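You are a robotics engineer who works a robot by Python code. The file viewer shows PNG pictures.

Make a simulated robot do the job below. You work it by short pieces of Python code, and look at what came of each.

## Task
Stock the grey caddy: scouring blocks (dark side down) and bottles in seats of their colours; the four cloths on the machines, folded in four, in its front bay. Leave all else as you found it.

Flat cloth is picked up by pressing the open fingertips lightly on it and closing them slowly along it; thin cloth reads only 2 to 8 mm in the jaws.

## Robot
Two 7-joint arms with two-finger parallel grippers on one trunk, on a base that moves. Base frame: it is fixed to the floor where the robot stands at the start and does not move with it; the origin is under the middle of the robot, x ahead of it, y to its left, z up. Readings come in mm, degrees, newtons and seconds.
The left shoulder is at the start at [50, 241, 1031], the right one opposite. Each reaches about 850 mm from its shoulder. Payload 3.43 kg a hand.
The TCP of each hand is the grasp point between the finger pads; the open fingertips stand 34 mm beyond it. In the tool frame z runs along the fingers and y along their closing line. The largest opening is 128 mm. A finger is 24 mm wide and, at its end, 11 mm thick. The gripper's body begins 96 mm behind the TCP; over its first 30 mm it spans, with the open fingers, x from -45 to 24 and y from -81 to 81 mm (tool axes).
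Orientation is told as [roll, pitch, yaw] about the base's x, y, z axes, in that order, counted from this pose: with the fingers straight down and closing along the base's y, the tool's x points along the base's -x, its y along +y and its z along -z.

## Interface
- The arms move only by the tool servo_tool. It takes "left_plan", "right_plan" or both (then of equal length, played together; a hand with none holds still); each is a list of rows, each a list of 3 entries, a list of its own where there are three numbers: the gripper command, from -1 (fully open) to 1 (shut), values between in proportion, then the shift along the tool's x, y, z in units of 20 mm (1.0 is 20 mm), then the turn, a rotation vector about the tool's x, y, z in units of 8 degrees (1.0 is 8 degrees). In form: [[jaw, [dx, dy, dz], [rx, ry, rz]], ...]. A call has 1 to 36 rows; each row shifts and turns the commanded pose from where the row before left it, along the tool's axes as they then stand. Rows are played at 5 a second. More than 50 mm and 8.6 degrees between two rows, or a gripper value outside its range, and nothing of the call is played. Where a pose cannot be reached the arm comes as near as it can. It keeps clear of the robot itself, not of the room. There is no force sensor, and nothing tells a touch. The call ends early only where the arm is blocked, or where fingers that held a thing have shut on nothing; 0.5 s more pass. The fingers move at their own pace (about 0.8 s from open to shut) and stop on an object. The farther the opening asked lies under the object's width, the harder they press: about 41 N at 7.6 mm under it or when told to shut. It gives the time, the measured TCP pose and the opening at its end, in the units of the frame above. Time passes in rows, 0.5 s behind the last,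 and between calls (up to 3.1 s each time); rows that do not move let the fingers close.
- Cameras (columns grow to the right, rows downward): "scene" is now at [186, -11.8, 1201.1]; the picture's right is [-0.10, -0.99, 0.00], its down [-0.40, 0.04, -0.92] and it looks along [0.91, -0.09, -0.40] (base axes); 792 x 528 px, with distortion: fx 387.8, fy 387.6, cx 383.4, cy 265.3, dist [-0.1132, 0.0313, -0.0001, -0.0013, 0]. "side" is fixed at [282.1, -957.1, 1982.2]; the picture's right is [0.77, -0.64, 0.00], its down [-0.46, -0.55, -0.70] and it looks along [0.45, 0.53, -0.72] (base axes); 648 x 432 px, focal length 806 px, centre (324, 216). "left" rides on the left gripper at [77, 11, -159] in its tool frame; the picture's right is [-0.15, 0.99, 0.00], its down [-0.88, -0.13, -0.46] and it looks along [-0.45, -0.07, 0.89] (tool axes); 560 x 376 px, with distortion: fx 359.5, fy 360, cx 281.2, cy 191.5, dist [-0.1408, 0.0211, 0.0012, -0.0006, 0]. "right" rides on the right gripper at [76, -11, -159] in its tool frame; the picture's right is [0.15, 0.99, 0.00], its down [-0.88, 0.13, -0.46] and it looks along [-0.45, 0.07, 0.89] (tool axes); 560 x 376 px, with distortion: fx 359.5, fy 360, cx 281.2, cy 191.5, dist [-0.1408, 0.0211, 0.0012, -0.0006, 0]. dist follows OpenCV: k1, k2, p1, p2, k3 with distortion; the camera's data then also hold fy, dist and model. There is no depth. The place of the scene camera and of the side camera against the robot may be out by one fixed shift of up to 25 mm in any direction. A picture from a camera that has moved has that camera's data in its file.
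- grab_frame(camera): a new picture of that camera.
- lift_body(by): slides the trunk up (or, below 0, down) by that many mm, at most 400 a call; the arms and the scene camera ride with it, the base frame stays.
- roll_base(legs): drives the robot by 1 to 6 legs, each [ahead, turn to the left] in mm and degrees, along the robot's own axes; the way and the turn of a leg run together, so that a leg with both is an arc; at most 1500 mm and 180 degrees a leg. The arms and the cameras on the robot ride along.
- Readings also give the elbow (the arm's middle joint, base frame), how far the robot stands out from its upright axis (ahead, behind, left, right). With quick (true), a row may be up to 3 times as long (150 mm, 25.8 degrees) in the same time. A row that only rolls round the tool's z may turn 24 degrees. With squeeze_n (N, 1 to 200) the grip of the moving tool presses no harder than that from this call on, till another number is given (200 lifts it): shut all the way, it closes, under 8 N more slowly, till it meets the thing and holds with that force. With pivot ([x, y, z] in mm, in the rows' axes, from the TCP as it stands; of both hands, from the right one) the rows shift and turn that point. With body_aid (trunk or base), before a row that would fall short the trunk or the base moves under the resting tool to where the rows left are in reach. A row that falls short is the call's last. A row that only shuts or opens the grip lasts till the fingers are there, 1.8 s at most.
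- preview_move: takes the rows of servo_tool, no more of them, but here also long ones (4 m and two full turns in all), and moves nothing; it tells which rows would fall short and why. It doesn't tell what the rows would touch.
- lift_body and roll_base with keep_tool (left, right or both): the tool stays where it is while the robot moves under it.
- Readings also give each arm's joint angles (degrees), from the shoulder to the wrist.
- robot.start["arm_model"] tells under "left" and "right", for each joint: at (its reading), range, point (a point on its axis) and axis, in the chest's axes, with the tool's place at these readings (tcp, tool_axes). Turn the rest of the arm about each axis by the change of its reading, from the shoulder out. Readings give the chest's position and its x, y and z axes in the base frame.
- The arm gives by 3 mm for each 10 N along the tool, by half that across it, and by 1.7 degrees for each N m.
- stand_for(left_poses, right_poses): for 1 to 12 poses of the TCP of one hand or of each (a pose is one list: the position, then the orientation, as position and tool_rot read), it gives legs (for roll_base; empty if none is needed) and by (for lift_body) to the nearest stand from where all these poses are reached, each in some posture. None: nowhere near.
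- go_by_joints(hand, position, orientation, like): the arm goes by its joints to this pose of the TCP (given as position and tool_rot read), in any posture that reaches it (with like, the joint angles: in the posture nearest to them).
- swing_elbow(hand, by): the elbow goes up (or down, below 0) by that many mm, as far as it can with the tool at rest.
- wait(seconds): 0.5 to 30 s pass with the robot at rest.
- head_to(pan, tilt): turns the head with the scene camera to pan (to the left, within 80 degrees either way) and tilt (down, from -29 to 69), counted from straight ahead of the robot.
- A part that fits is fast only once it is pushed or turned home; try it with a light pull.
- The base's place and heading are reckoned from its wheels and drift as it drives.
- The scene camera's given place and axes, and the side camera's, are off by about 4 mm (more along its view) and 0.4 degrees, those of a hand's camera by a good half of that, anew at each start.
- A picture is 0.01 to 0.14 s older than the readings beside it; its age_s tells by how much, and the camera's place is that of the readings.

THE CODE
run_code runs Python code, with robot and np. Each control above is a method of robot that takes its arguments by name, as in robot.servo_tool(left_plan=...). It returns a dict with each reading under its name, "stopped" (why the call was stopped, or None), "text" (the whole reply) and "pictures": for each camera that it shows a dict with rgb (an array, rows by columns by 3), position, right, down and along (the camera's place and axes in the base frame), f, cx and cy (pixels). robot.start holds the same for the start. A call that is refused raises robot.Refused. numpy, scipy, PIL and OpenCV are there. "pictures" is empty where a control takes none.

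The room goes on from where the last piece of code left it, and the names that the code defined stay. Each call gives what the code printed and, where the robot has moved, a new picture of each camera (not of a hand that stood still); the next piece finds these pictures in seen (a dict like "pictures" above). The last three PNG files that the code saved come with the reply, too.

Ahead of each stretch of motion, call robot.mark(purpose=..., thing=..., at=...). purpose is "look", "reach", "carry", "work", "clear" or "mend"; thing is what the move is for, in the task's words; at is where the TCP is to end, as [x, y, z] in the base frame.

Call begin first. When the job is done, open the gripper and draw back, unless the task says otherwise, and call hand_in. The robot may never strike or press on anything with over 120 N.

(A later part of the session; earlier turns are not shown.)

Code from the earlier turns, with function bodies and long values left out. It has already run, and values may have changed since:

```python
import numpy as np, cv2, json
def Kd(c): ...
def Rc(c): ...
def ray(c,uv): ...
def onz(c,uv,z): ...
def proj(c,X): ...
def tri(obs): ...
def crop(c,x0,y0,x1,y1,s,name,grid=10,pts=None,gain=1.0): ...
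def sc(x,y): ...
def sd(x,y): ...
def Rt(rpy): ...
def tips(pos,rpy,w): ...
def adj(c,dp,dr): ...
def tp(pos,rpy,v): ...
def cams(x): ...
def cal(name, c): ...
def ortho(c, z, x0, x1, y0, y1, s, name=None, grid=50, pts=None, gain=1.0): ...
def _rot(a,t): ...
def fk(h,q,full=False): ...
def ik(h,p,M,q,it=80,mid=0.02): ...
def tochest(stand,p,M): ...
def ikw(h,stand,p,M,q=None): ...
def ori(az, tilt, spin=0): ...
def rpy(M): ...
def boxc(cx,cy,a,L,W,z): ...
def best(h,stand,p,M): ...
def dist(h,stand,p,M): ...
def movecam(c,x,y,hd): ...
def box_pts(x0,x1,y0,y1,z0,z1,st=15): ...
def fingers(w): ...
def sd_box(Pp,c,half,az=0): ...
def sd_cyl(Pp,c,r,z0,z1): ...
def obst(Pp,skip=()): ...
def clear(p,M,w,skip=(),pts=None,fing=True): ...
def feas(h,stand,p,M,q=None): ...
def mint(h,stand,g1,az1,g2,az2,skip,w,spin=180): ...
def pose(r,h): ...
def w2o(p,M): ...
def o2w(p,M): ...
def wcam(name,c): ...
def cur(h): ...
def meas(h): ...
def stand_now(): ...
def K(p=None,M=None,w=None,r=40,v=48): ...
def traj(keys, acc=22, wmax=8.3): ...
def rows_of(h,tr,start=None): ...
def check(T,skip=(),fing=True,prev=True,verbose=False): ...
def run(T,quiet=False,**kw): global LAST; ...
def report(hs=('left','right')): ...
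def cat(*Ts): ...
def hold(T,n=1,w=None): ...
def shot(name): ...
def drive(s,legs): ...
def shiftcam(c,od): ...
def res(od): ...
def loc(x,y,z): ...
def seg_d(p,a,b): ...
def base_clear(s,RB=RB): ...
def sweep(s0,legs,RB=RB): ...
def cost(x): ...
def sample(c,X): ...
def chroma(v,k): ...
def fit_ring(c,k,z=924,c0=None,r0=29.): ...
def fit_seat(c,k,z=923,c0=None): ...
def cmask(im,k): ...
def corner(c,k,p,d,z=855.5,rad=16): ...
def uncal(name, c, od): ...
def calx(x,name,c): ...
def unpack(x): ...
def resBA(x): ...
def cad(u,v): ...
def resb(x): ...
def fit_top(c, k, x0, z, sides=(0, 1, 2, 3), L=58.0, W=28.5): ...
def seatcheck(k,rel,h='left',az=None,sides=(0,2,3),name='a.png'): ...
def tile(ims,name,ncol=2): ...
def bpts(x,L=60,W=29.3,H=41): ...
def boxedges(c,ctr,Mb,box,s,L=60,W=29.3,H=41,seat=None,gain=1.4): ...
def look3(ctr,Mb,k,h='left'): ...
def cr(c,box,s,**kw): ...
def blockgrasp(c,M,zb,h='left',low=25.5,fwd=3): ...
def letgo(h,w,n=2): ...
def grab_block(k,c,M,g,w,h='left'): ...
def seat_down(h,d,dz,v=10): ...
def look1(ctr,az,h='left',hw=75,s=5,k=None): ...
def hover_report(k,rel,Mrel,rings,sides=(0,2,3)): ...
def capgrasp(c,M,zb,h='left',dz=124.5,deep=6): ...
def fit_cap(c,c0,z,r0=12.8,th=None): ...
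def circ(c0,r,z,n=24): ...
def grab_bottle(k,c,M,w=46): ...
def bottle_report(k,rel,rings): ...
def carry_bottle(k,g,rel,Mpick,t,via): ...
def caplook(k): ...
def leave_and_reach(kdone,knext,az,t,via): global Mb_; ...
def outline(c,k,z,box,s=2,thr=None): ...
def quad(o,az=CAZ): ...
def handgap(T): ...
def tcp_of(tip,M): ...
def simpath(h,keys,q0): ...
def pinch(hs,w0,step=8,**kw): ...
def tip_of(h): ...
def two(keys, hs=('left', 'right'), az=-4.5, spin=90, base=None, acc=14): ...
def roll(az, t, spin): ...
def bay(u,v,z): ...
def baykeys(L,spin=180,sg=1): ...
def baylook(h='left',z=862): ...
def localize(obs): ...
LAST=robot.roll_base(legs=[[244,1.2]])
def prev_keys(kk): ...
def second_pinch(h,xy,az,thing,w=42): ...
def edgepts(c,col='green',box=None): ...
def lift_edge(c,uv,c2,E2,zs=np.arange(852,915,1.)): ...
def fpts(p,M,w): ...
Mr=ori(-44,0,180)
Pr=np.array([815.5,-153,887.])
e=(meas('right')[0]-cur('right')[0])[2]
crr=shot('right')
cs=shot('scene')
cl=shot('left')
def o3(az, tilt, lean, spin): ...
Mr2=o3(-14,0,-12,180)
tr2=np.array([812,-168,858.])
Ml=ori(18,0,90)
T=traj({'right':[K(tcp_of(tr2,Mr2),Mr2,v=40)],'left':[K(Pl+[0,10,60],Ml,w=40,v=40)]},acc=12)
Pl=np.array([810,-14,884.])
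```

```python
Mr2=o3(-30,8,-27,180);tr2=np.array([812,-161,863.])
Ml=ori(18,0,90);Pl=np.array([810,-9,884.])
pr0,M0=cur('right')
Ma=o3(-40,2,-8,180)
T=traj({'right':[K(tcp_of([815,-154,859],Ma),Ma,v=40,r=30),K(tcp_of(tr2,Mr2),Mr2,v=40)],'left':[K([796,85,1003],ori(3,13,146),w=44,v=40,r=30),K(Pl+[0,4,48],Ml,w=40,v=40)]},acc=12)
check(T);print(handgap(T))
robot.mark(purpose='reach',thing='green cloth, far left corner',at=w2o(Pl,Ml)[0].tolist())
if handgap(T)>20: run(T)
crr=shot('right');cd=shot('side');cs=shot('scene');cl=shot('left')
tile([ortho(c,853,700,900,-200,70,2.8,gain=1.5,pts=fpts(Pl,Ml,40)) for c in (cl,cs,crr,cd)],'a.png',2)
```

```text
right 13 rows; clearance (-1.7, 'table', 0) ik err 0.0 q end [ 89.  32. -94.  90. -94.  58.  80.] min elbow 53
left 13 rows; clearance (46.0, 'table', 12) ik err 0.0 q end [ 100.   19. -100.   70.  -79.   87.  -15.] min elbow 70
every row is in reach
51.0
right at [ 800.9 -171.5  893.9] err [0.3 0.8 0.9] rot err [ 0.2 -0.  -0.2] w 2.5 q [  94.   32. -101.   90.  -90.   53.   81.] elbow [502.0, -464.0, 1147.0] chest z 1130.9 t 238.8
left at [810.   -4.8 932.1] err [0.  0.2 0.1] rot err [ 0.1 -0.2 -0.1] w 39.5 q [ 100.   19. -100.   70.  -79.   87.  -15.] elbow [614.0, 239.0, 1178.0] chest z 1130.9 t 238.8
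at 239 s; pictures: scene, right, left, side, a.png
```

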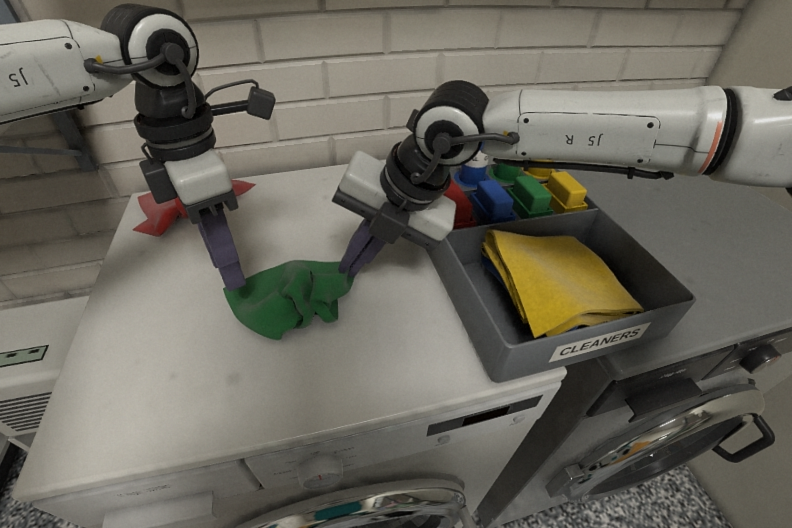

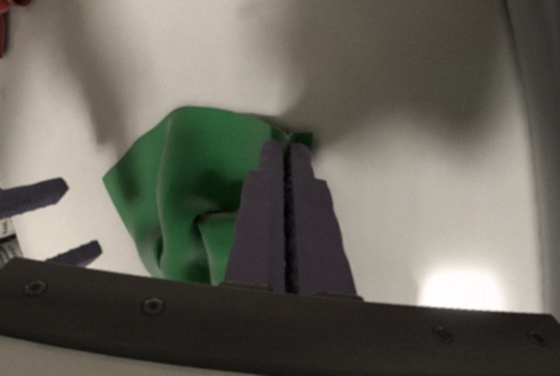

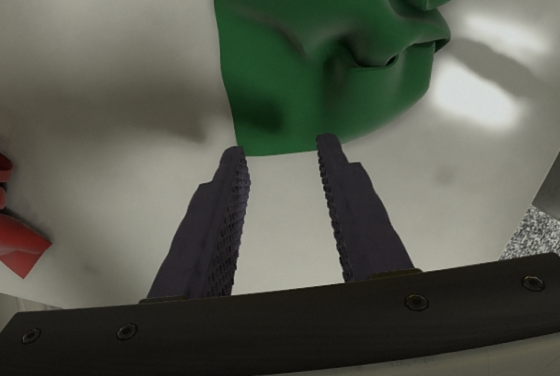

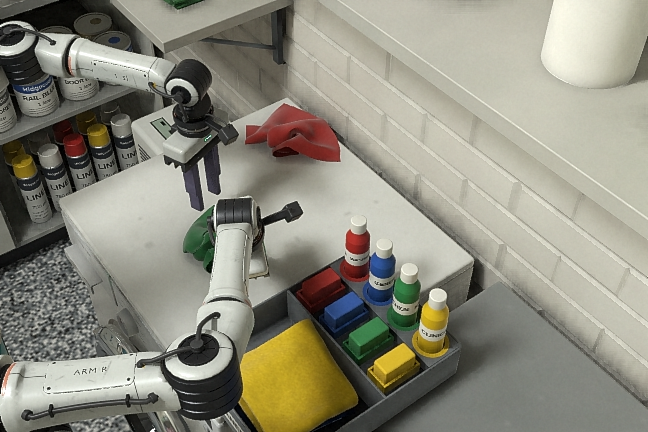

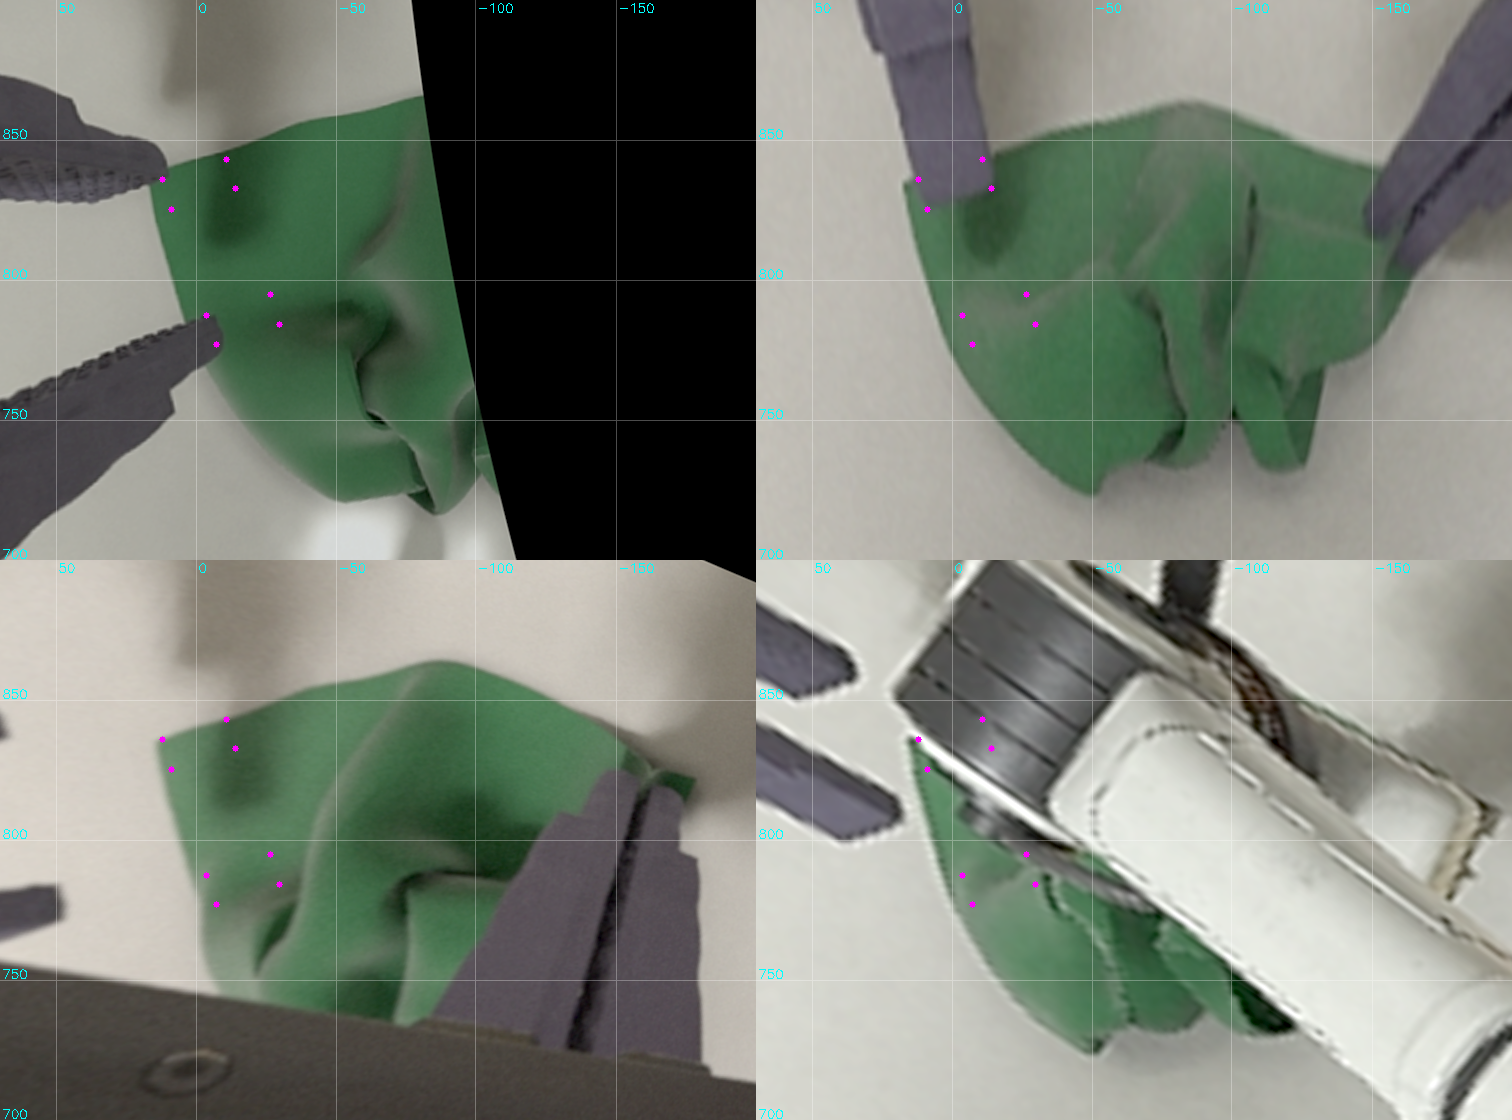

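```python
Ml=ori(17,0,90);Pl=np.array([813,-4.5,884.])
T=traj({'left':[K(Pl+[0,0,16],Ml,w=36,r=12,v=30),K(Pl,Ml,w=36,v=10)]})
print(handgap({'left':T['left'],'right':[(*cur('right'),3)]*len(T['left'])}))
robot.mark(purpose='reach',thing='green cloth, far left corner',at=w2o(Pl,Ml)[0].tolist())
run(T)
e=(meas('left')[0]-cur('left')[0])[2];print(e)
if 1.0<e<3.6:
    pinch(('left',),36,step=7,squeeze_n=35)
crr=shot('right');cd=shot('side');cs=shot('scene');cl=shot('left')
tile([cr(cl,(160,30,400,230),3.5,gain=1.9),cr(cs,(190,200,390,360),4.4,gain=1.6),cr(crr,(60,60,330,290),3.2,gain=1.6)],'a.png',2)
```

```text
34.0
left at [813.5  -4.5 885.5] err [ 0.5 -0.   1.5] rot err [ 0.1 -0.2  0.1] w 35.5 q [  97.   19. -103.   69.  -80.   82.  -17.] elbow [617.0, 236.0, 1160.0] chest z 1129.6 t 240.0
1.5
left at [813.2  -4.6 885.5] err [ 0.2 -0.1  1.5] rot err [-0.2 -0.1  0. ] w 2.5 q [  97.   19. -103.   69.  -80.   82.  -17.] elbow [617.0, 236.0, 1159.0] chest z 1129.5 t 242.3
at 242 s; pictures: scene, left, side, a.png
```

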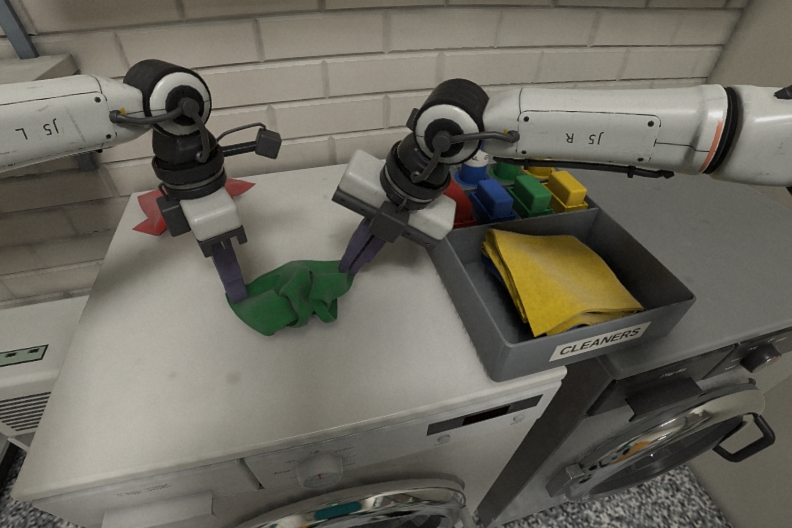

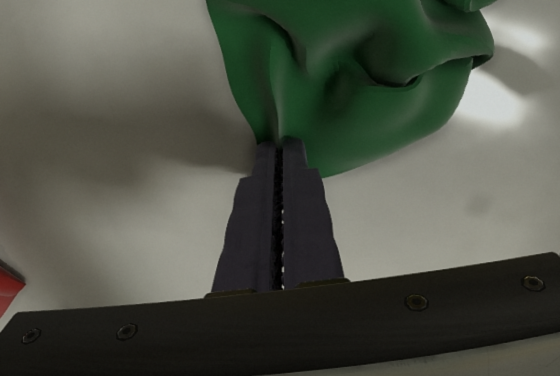

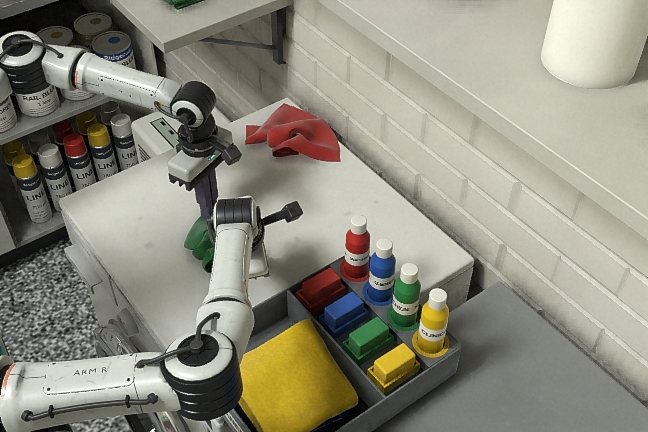

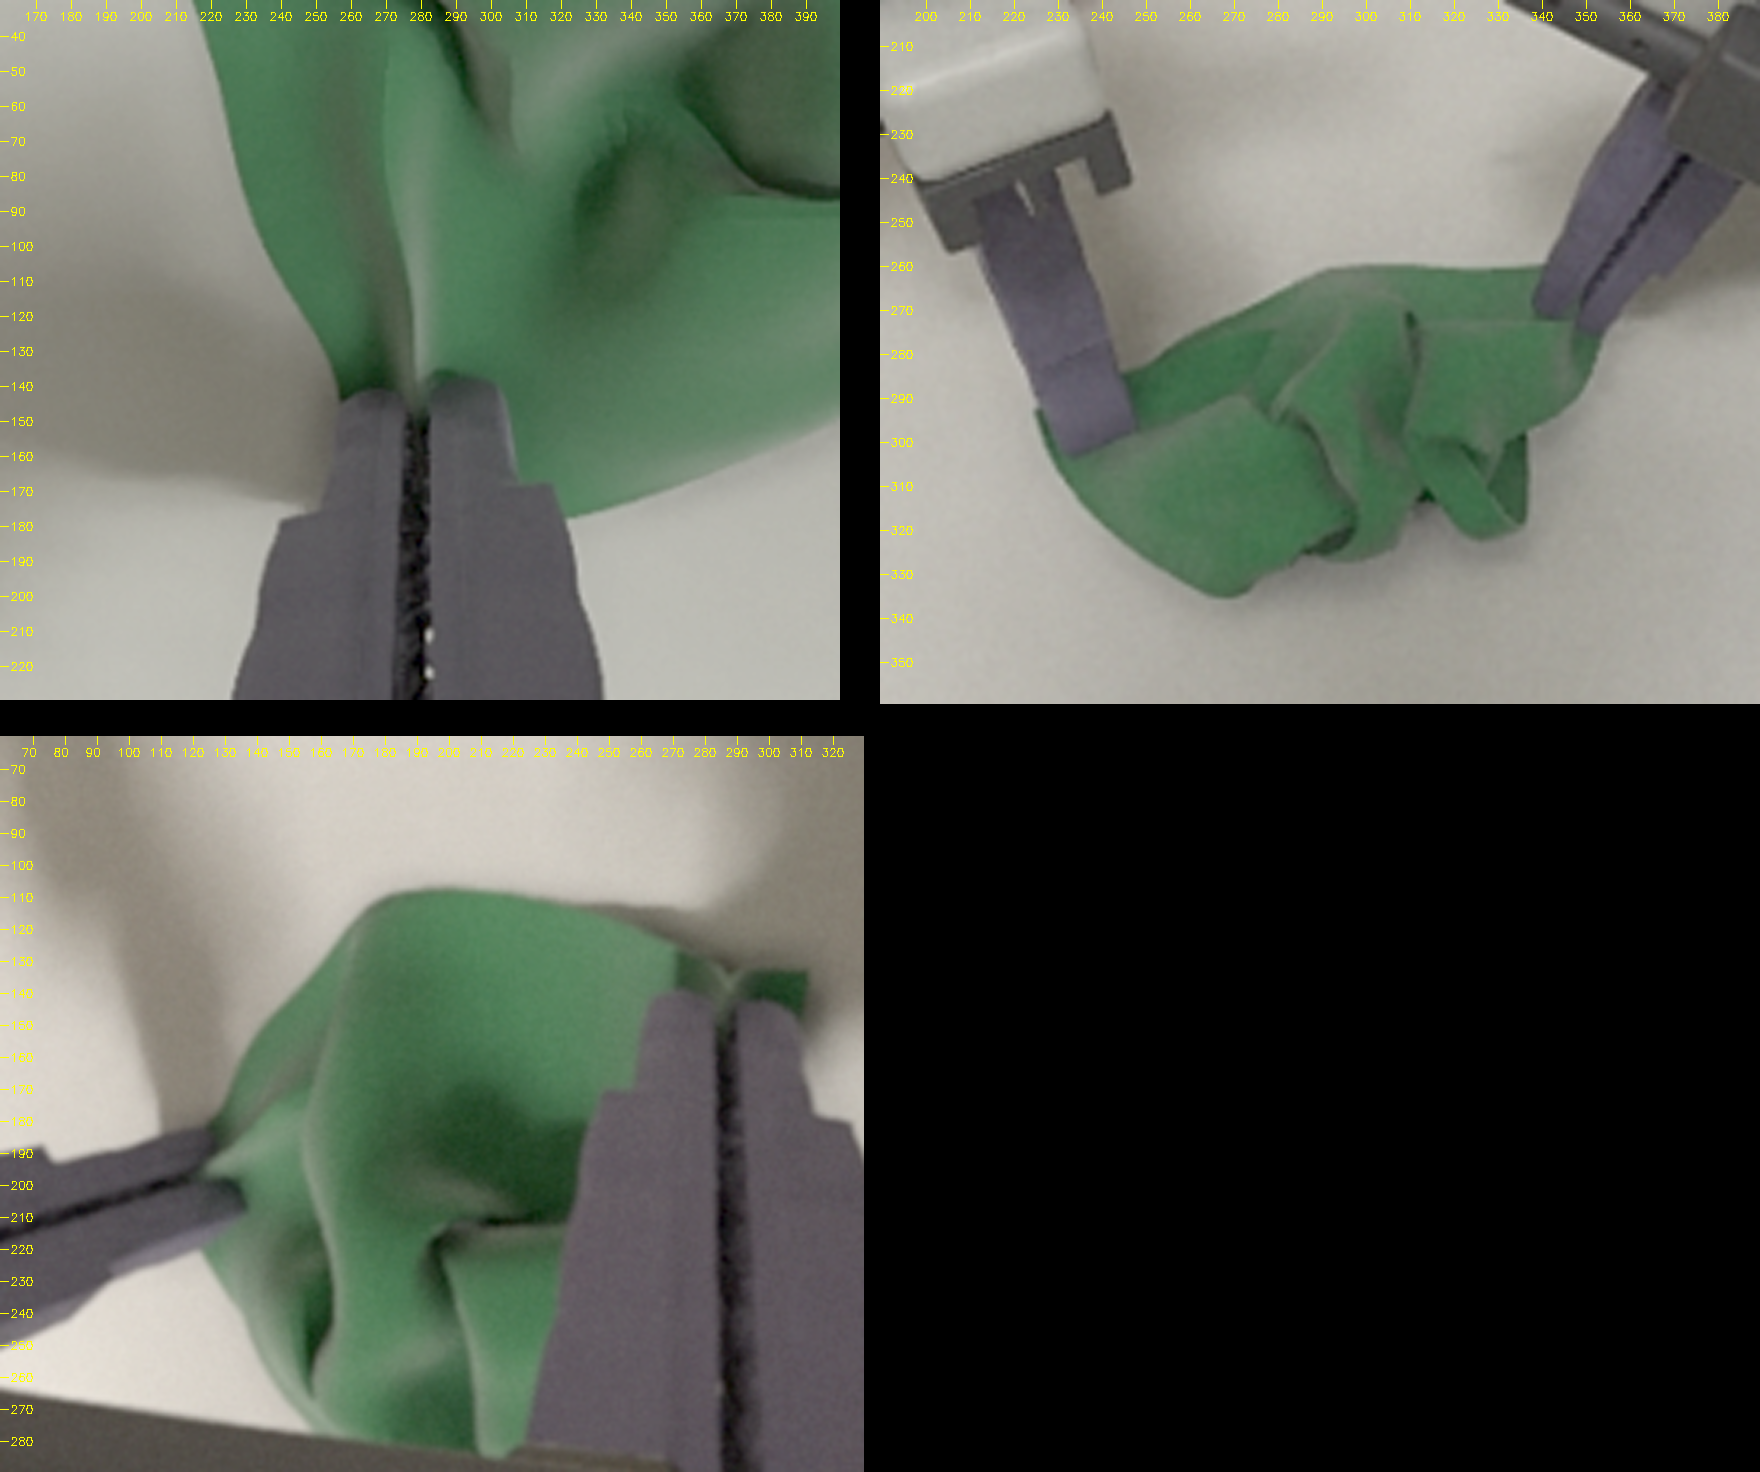

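```python
AZ=-5
ax=np.array([np.cos(np.radians(AZ)),np.sin(np.radians(AZ)),0]);ay=np.array([-ax[1],ax[0],0]);up=np.array([0,0,1.])
def duo(L,acc=14):
    # L: (left tip, left tilt, right tip, right tilt, right lean, w, r, v)
    kl=[];kr=[]
    for tl,al,tr,ar,le,w,r,v in L:
        Ml_=ori(AZ,al,90) if np.isscalar(al) else al;Mr_=o3(AZ,ar,le,180) if np.isscalar(ar) else ar
        kl.append(K(tcp_of(tl,Ml_),Ml_,w=w,r=r,v=v));kr.append(K(tcp_of(tr,Mr_),Mr_,w=w,r=r,v=v))
    return traj({'left':kl,'right':kr},acc=acc)
C=np.array([800,-65,0.])
T=duo([([812,2,905],ori(10,5,90),[806,-161,922],o3(-22,14,-22,180),0,None,40,26),
       (C+88*ay+1088*up,30,C-88*ay+1116*up,35,-10,None,40,34)],acc=12)
check(T);print(handgap(T))
robot.mark(purpose='work',thing='green cloth, lift and spread',at=w2o(T['right'][-1][0],T['right'][-1][1])[0].tolist())
if handgap(T)>18: run(T)
crr=shot('right');cd=shot('side');cs=shot('scene');cl=shot('left')
tile([cr(cs,(130,0,450,330),2.8,gain=1.6),cr(cd,(130,60,330,290),4,gain=1.6)],'a.png',2)
```

```text
left 10 rows; clearance (6.7, 'table', 0) ik err 0.0 q end [122.  33. -96.  99. -89.  86. -23.] min elbow 71
right 10 rows; clearance (13.8, 'table', 0) ik err 0.0 q end [120.  27. -90.  96. -90.  78.  67.] min elbow 91
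every row is in reach
14.0
at 242 s; pictures: scene, side, a.png
```

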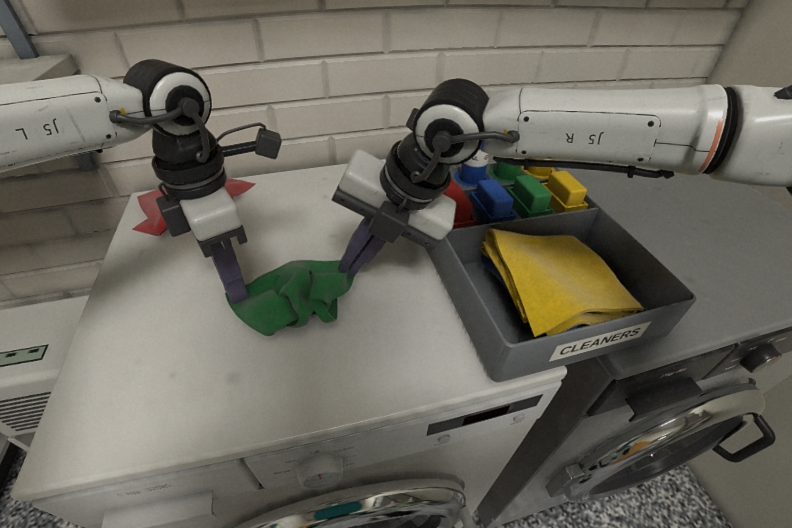

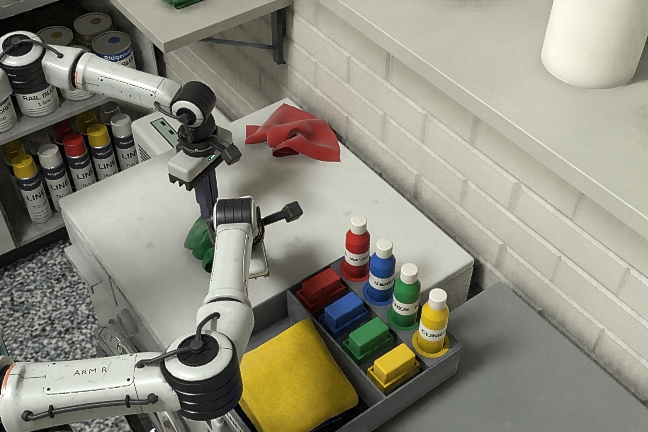

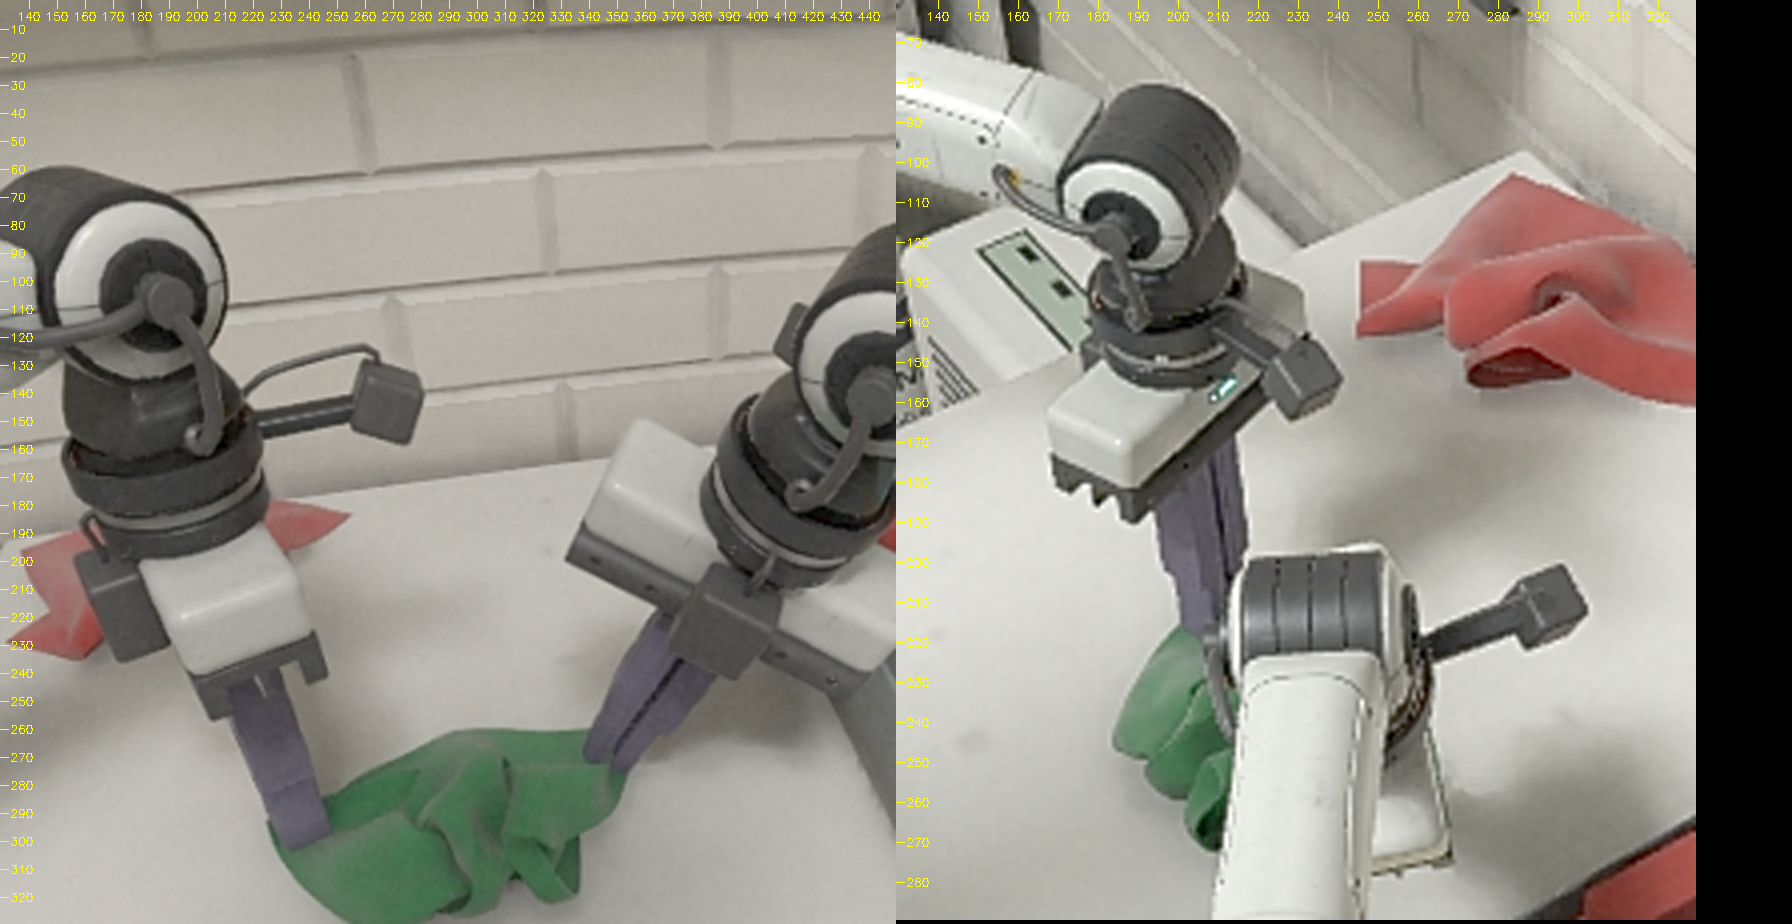

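```python
def duo(L,acc=14,ll=6,lr=-14):
    # L: (left tip, left tilt, right tip, right tilt, w, r, v)
    kl=[];kr=[]
    for tl,al,tr,ar,w,r,v in L:
        Ml_=o3(AZ,al,ll,90) if np.isscalar(al) else al;Mr_=o3(AZ,ar,lr,180) if np.isscalar(ar) else ar
        kl.append(K(tcp_of(tl,Ml_),Ml_,w=w,r=r,v=v));kr.append(K(tcp_of(tr,Mr_),Mr_,w=w,r=r,v=v))
    return traj({'left':kl,'right':kr},acc=acc)
T=duo([([812,2,905],o3(10,5,2,90),[806,-161,922],o3(-22,14,-23,180),None,40,26),
       (C+88*ay+1088*up,30,C-88*ay+1116*up,35,None,40,34)],acc=12)
check(T);print(handgap(T))
robot.mark(purpose='work',thing='green cloth, lift and spread',at=w2o(T['right'][-1][0],T['right'][-1][1])[0].tolist())
if handgap(T)>18: run(T)
crr=shot('right');cd=shot('side');cs=shot('scene');cl=shot('left')
tile([cr(cs,(130,0,450,330),2.8,gain=1.6),cr(cd,(130,60,330,290),4,gain=1.6)],'a.png',2)
```

```text
left 10 rows; clearance (6.7, 'table', 0) ik err 0.0 q end [120.  38. -93. 101. -89.  83. -26.] min elbow 71
right 10 rows; clearance (13.8, 'table', 0) ik err 0.0 q end [118.  30. -88.  98. -90.  75.  65.] min elbow 91
every row is in reach
29.0
left at [ 791.4   28.  1117.7] err [0.3 0.3 0.4] rot err [-0.   0.   0.2] w 2.5 q [119.  38. -92. 101. -89.  83. -25.] elbow [555.0, 339.0, 1255.0] chest z 1131.1 t 244.9
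right at [ 773.3 -158.9 1143.7] err [0.5 0.4 0.7] rot err [-0.  0.  0.] w 2.5 q [121.  30. -92.  98. -88.  72.  65.] elbow [468.0, -453.0, 1273.0] chest z 1131.1 t 244.9
at 245 s; pictures: scene, right, left, side, a.png
```

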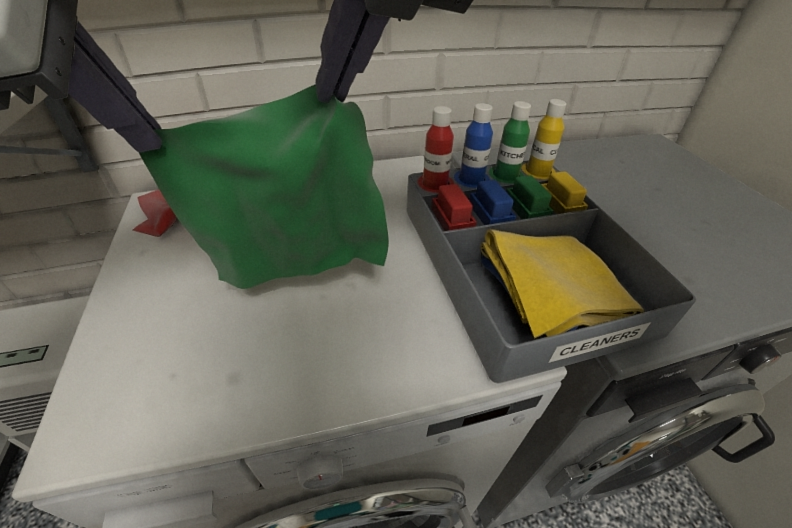

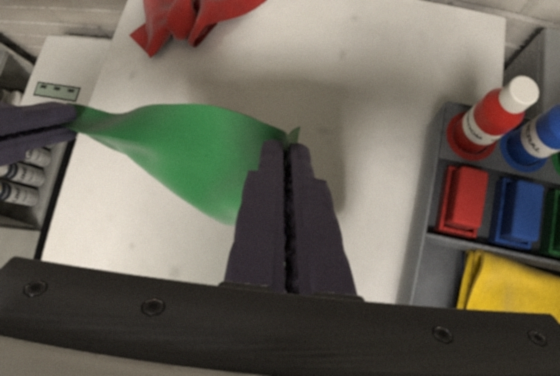

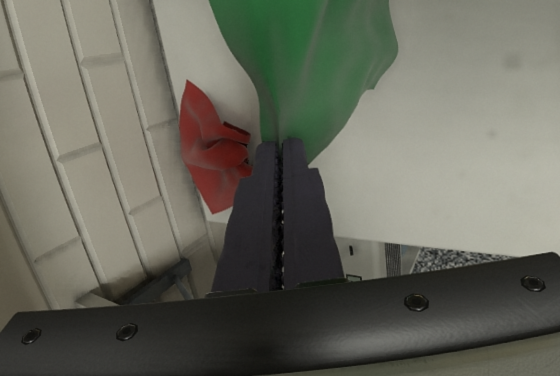

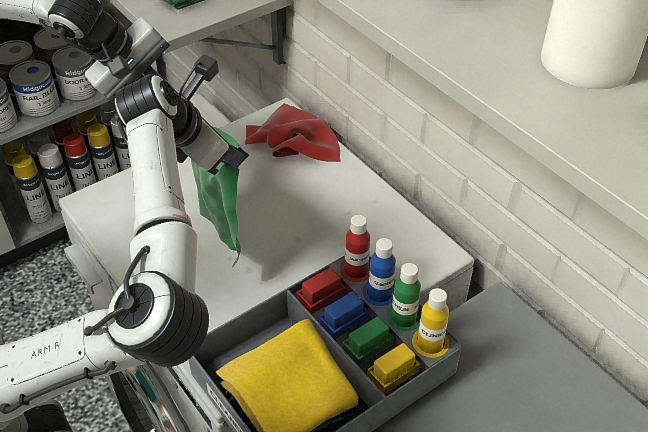

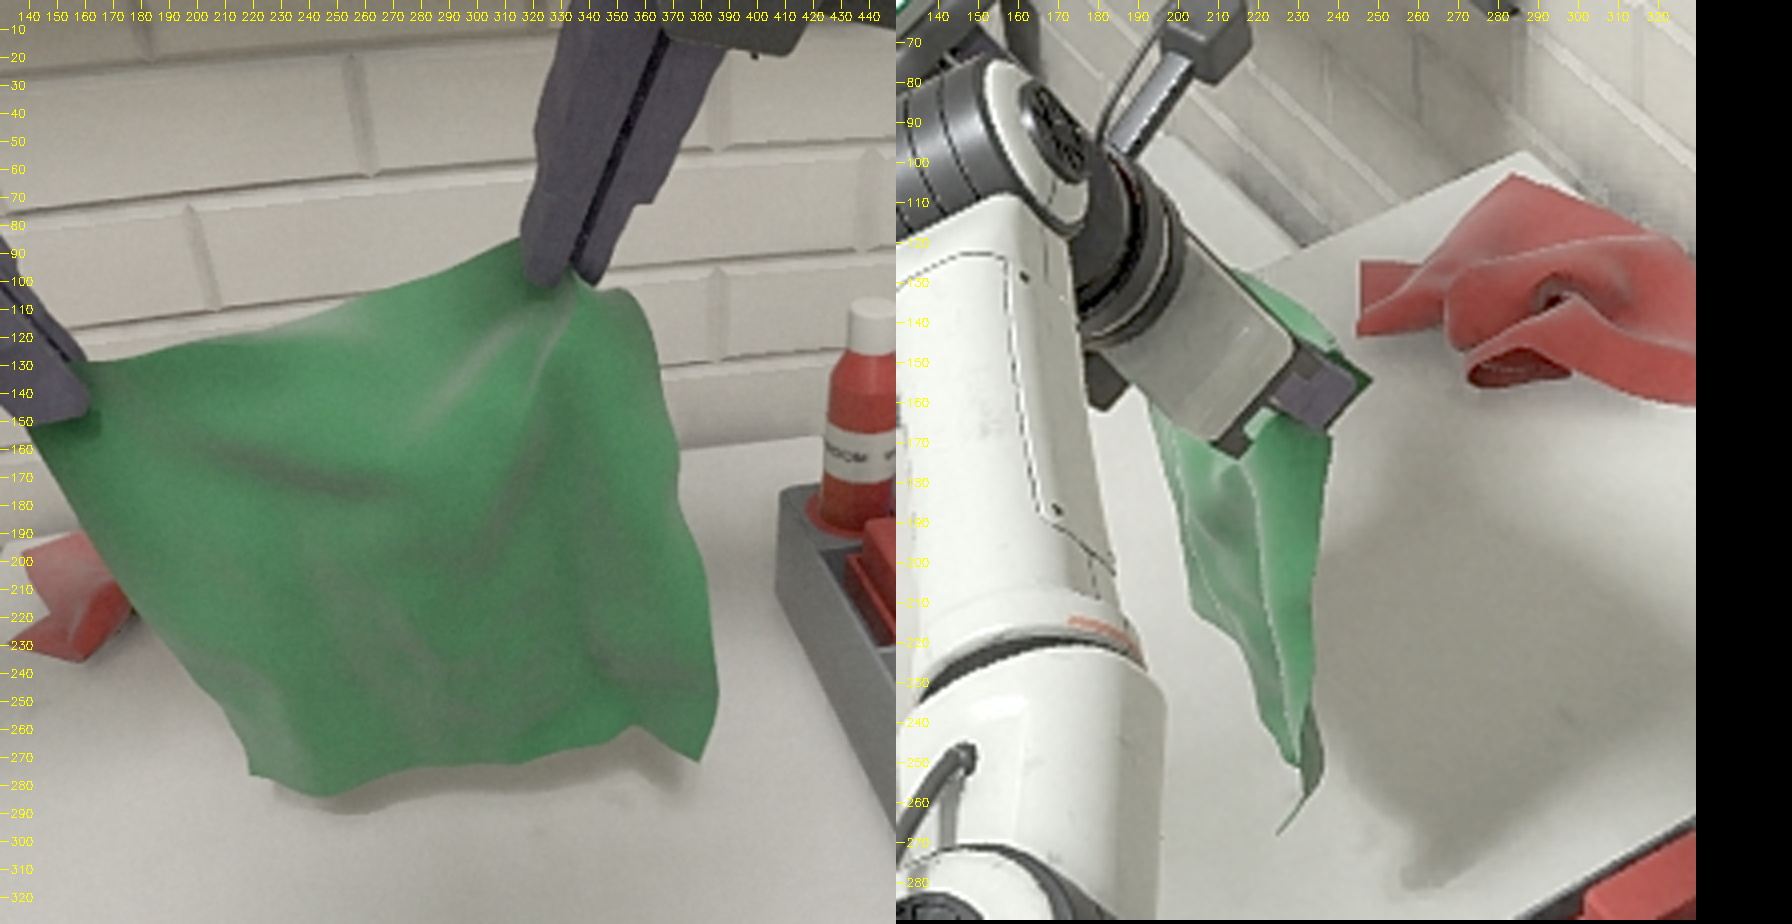

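```python
crr=shot('right');cd=shot('side');cs=shot('scene');cl=shot('left')
tile([cr(cs,(130,60,410,320),3.2,gain=1.6),cr(cd,(170,130,290,290),5.2,gain=1.6),cr(cl,(190,0,440,200),3.5,gain=1.8),cr(crr,(40,70,340,260),3,gain=1.5)],'a.png',2)
print(tip_of('left'),tip_of('right'))
```

```text
[ 807.7   22.7 1088. ] [ 792.3 -152.7 1116. ]
at 246 s; pictures: a.png
```

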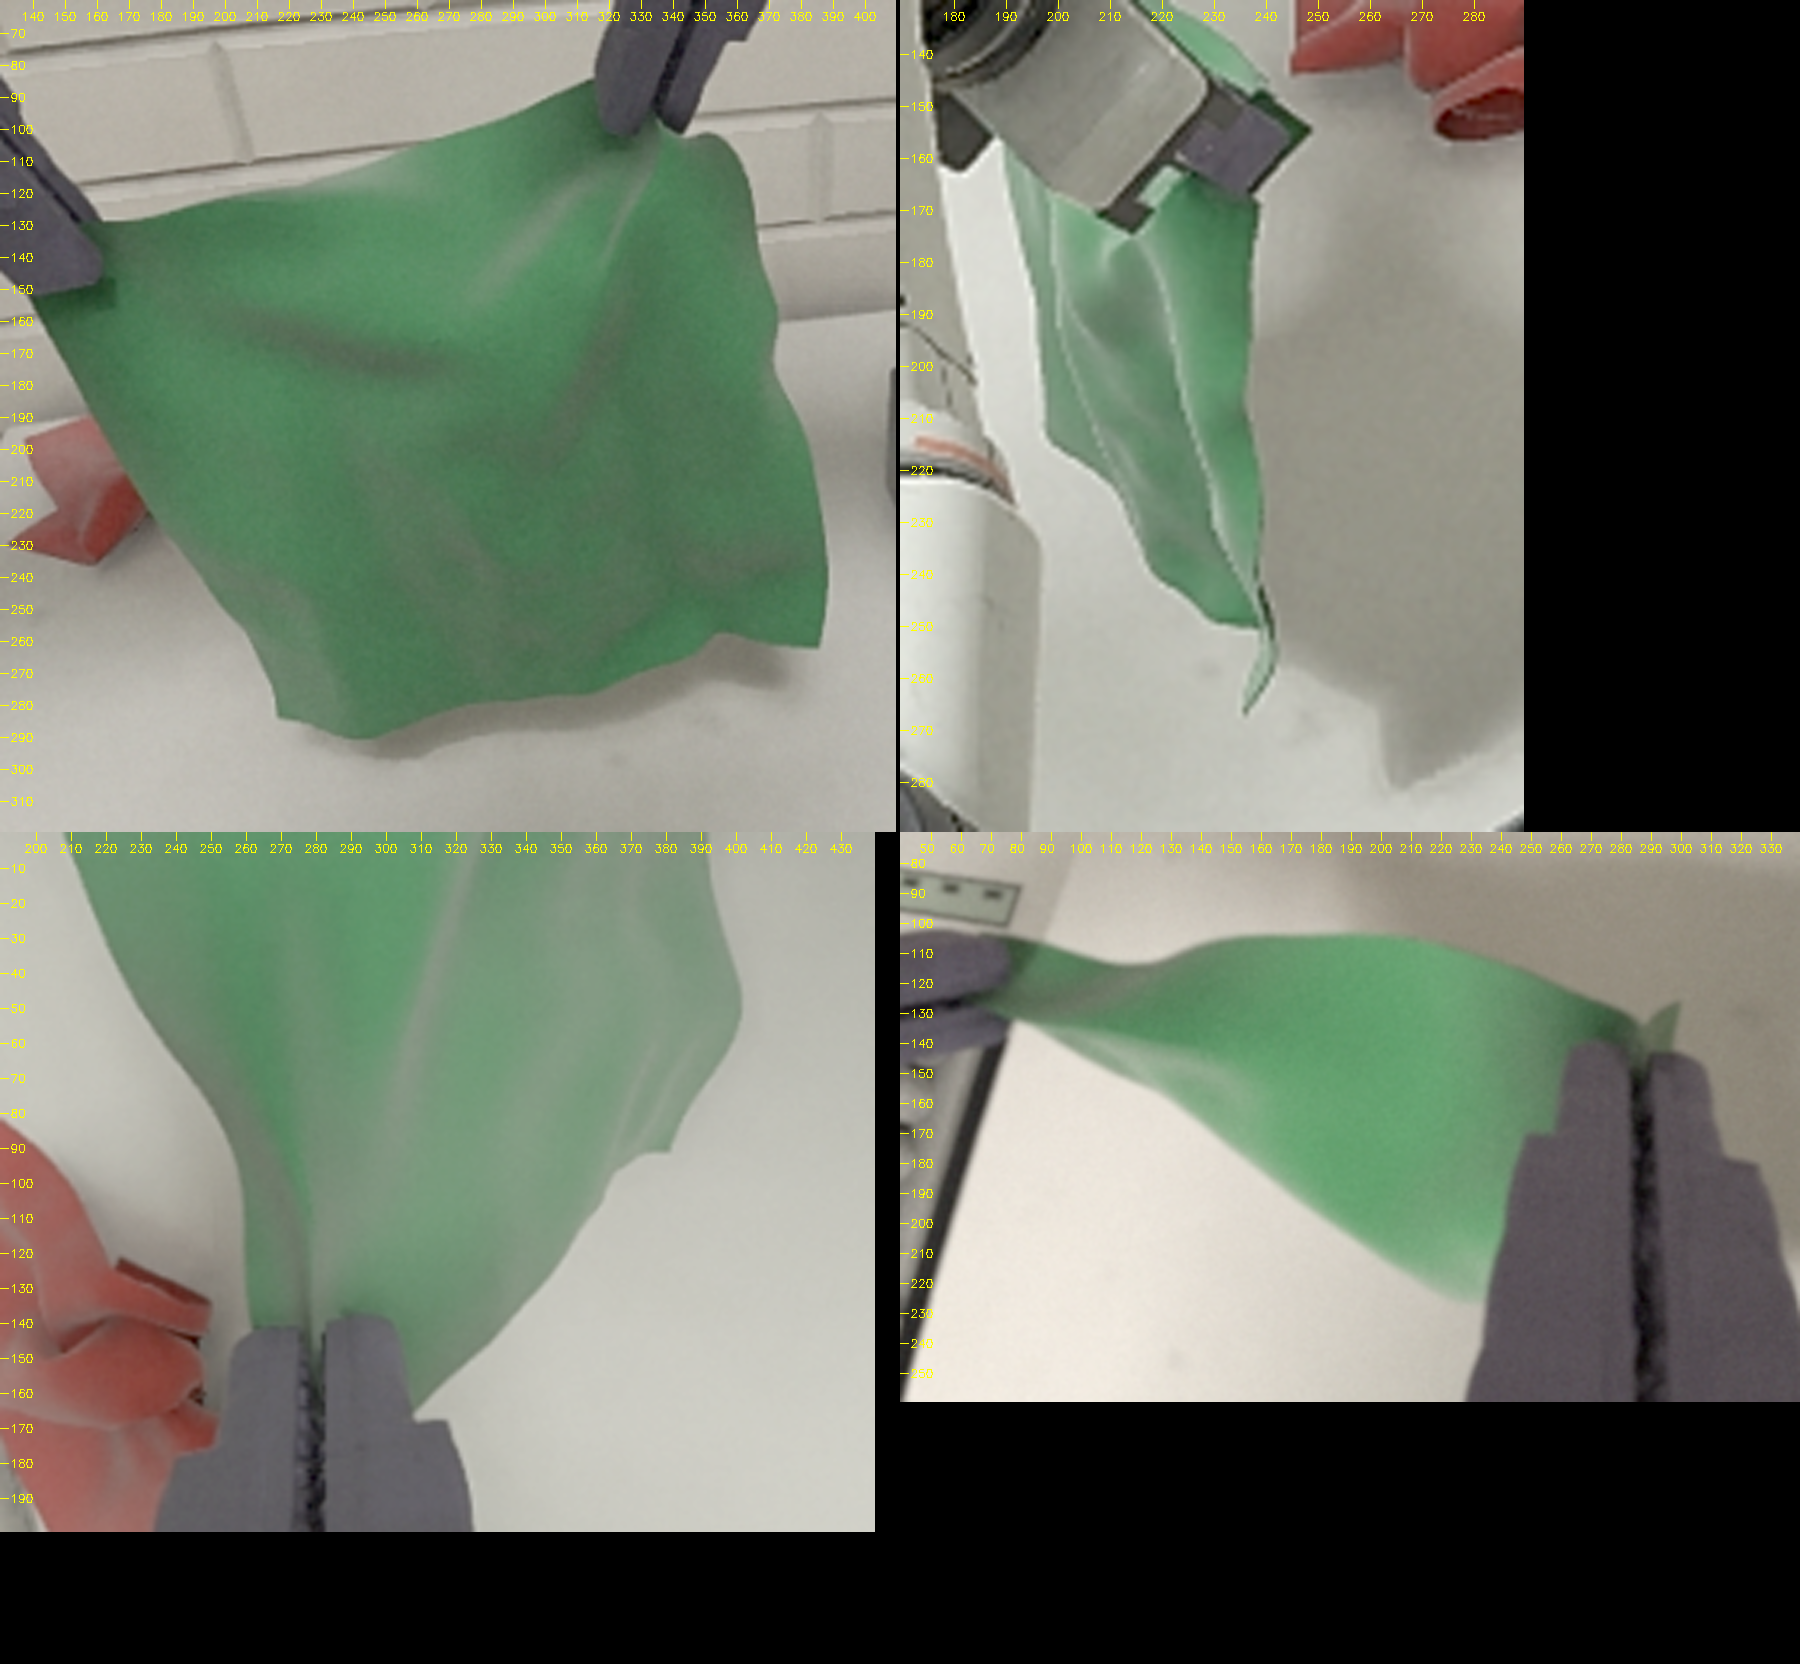

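```python
br=tri([(cs,(385.5,261.7)),(cd,(236,266.7))]);bl=tri([(cs,(216.5,283.5)),(cd,(198,214.5)),(cl,(381,91))]);print(br,bl,np.linalg.norm(br[0]-bl[0]))
print(tri([(cs,(242,290.5)),(cl,(401.5,50))]),tri([(cs,(355,257.5)),(cd,(239,250))]),tri([(cs,(314,276.5)),(cd,(229,249))]))
print('top right corner',tri([(crr,(299.5,126.5)),(cd,(248.5,155))]))
```

```text
(array([ 744.9, -194.4,  925.2]), [array([0., 0.]), array([ 0., -0.])]) (array([807.2,  14.1, 870.8]), [array([5. , 9.1]), array([ 2.6, -9.3]), array([ 3.4, -3.9])]) 224.2405227186408
(array([778. , -19.1, 895.5]), [array([ 1. , -0.4]), array([0.5, 1.3])]) (array([ 773.3, -162.3,  917.5]), [array([-0.6, -0.8]), array([-0.2,  0.7])]) (array([ 786.1, -112. ,  878. ]), [array([2.8, 3.5]), array([ 0.7, -3.2])])
top right corner (array([ 812.3, -158.7, 1115. ]), [array([-0.5,  1. ]), array([ 0.4, -0.2])])
at 246 s; pictures: none, as the robot has not moved
```

```python
cd=shot('side');cs=shot('scene')
def vortho(c,d,s=3,y0=-260,y1=80,z0=840,z1=1160,gain=1.6):
    ys=y1-(np.arange(int((y1-y0)*s))+.5)/s;zs=z1-(np.arange(int((z1-z0)*s))+.5)/s
    Z,Y=np.meshgrid(zs,ys,indexing='ij');X=d+(Y+65)*np.tan(np.radians(5))
    uv=proj(c,np.stack([X,Y,Z],-1).reshape(-1,3)).reshape(Z.shape+(2,)).astype(np.float32)
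    im=cv2.remap(c['rgb'],uv[...,0],uv[...,1],cv2.INTER_CUBIC);im=np.clip(255*(im/255.)**(1/gain),0,255).astype(np.uint8)
    for z in range(850,z1,50):cv2.line(im,(0,int((z1-z)*s)),(im.shape[1],int((z1-z)*s)),(255,255,255),1);cv2.putText(im,str(z),(2,int((z1-z)*s)-2),0,.45,(0,255,255),1)
    for y in range(-250,y1,50):cv2.line(im,(int((y1-y)*s),0),(int((y1-y)*s),im.shape[0]),(255,255,255),1);cv2.putText(im,str(y),(int((y1-y)*s)+2,12),0,.45,(0,255,255),1)
    return im
tile([vortho(cs,790),cr(cd,(170,130,290,290),6,gain=1.6)],'a.png',2)
```

```text
at 246 s; pictures: none, as the robot has not moved
```

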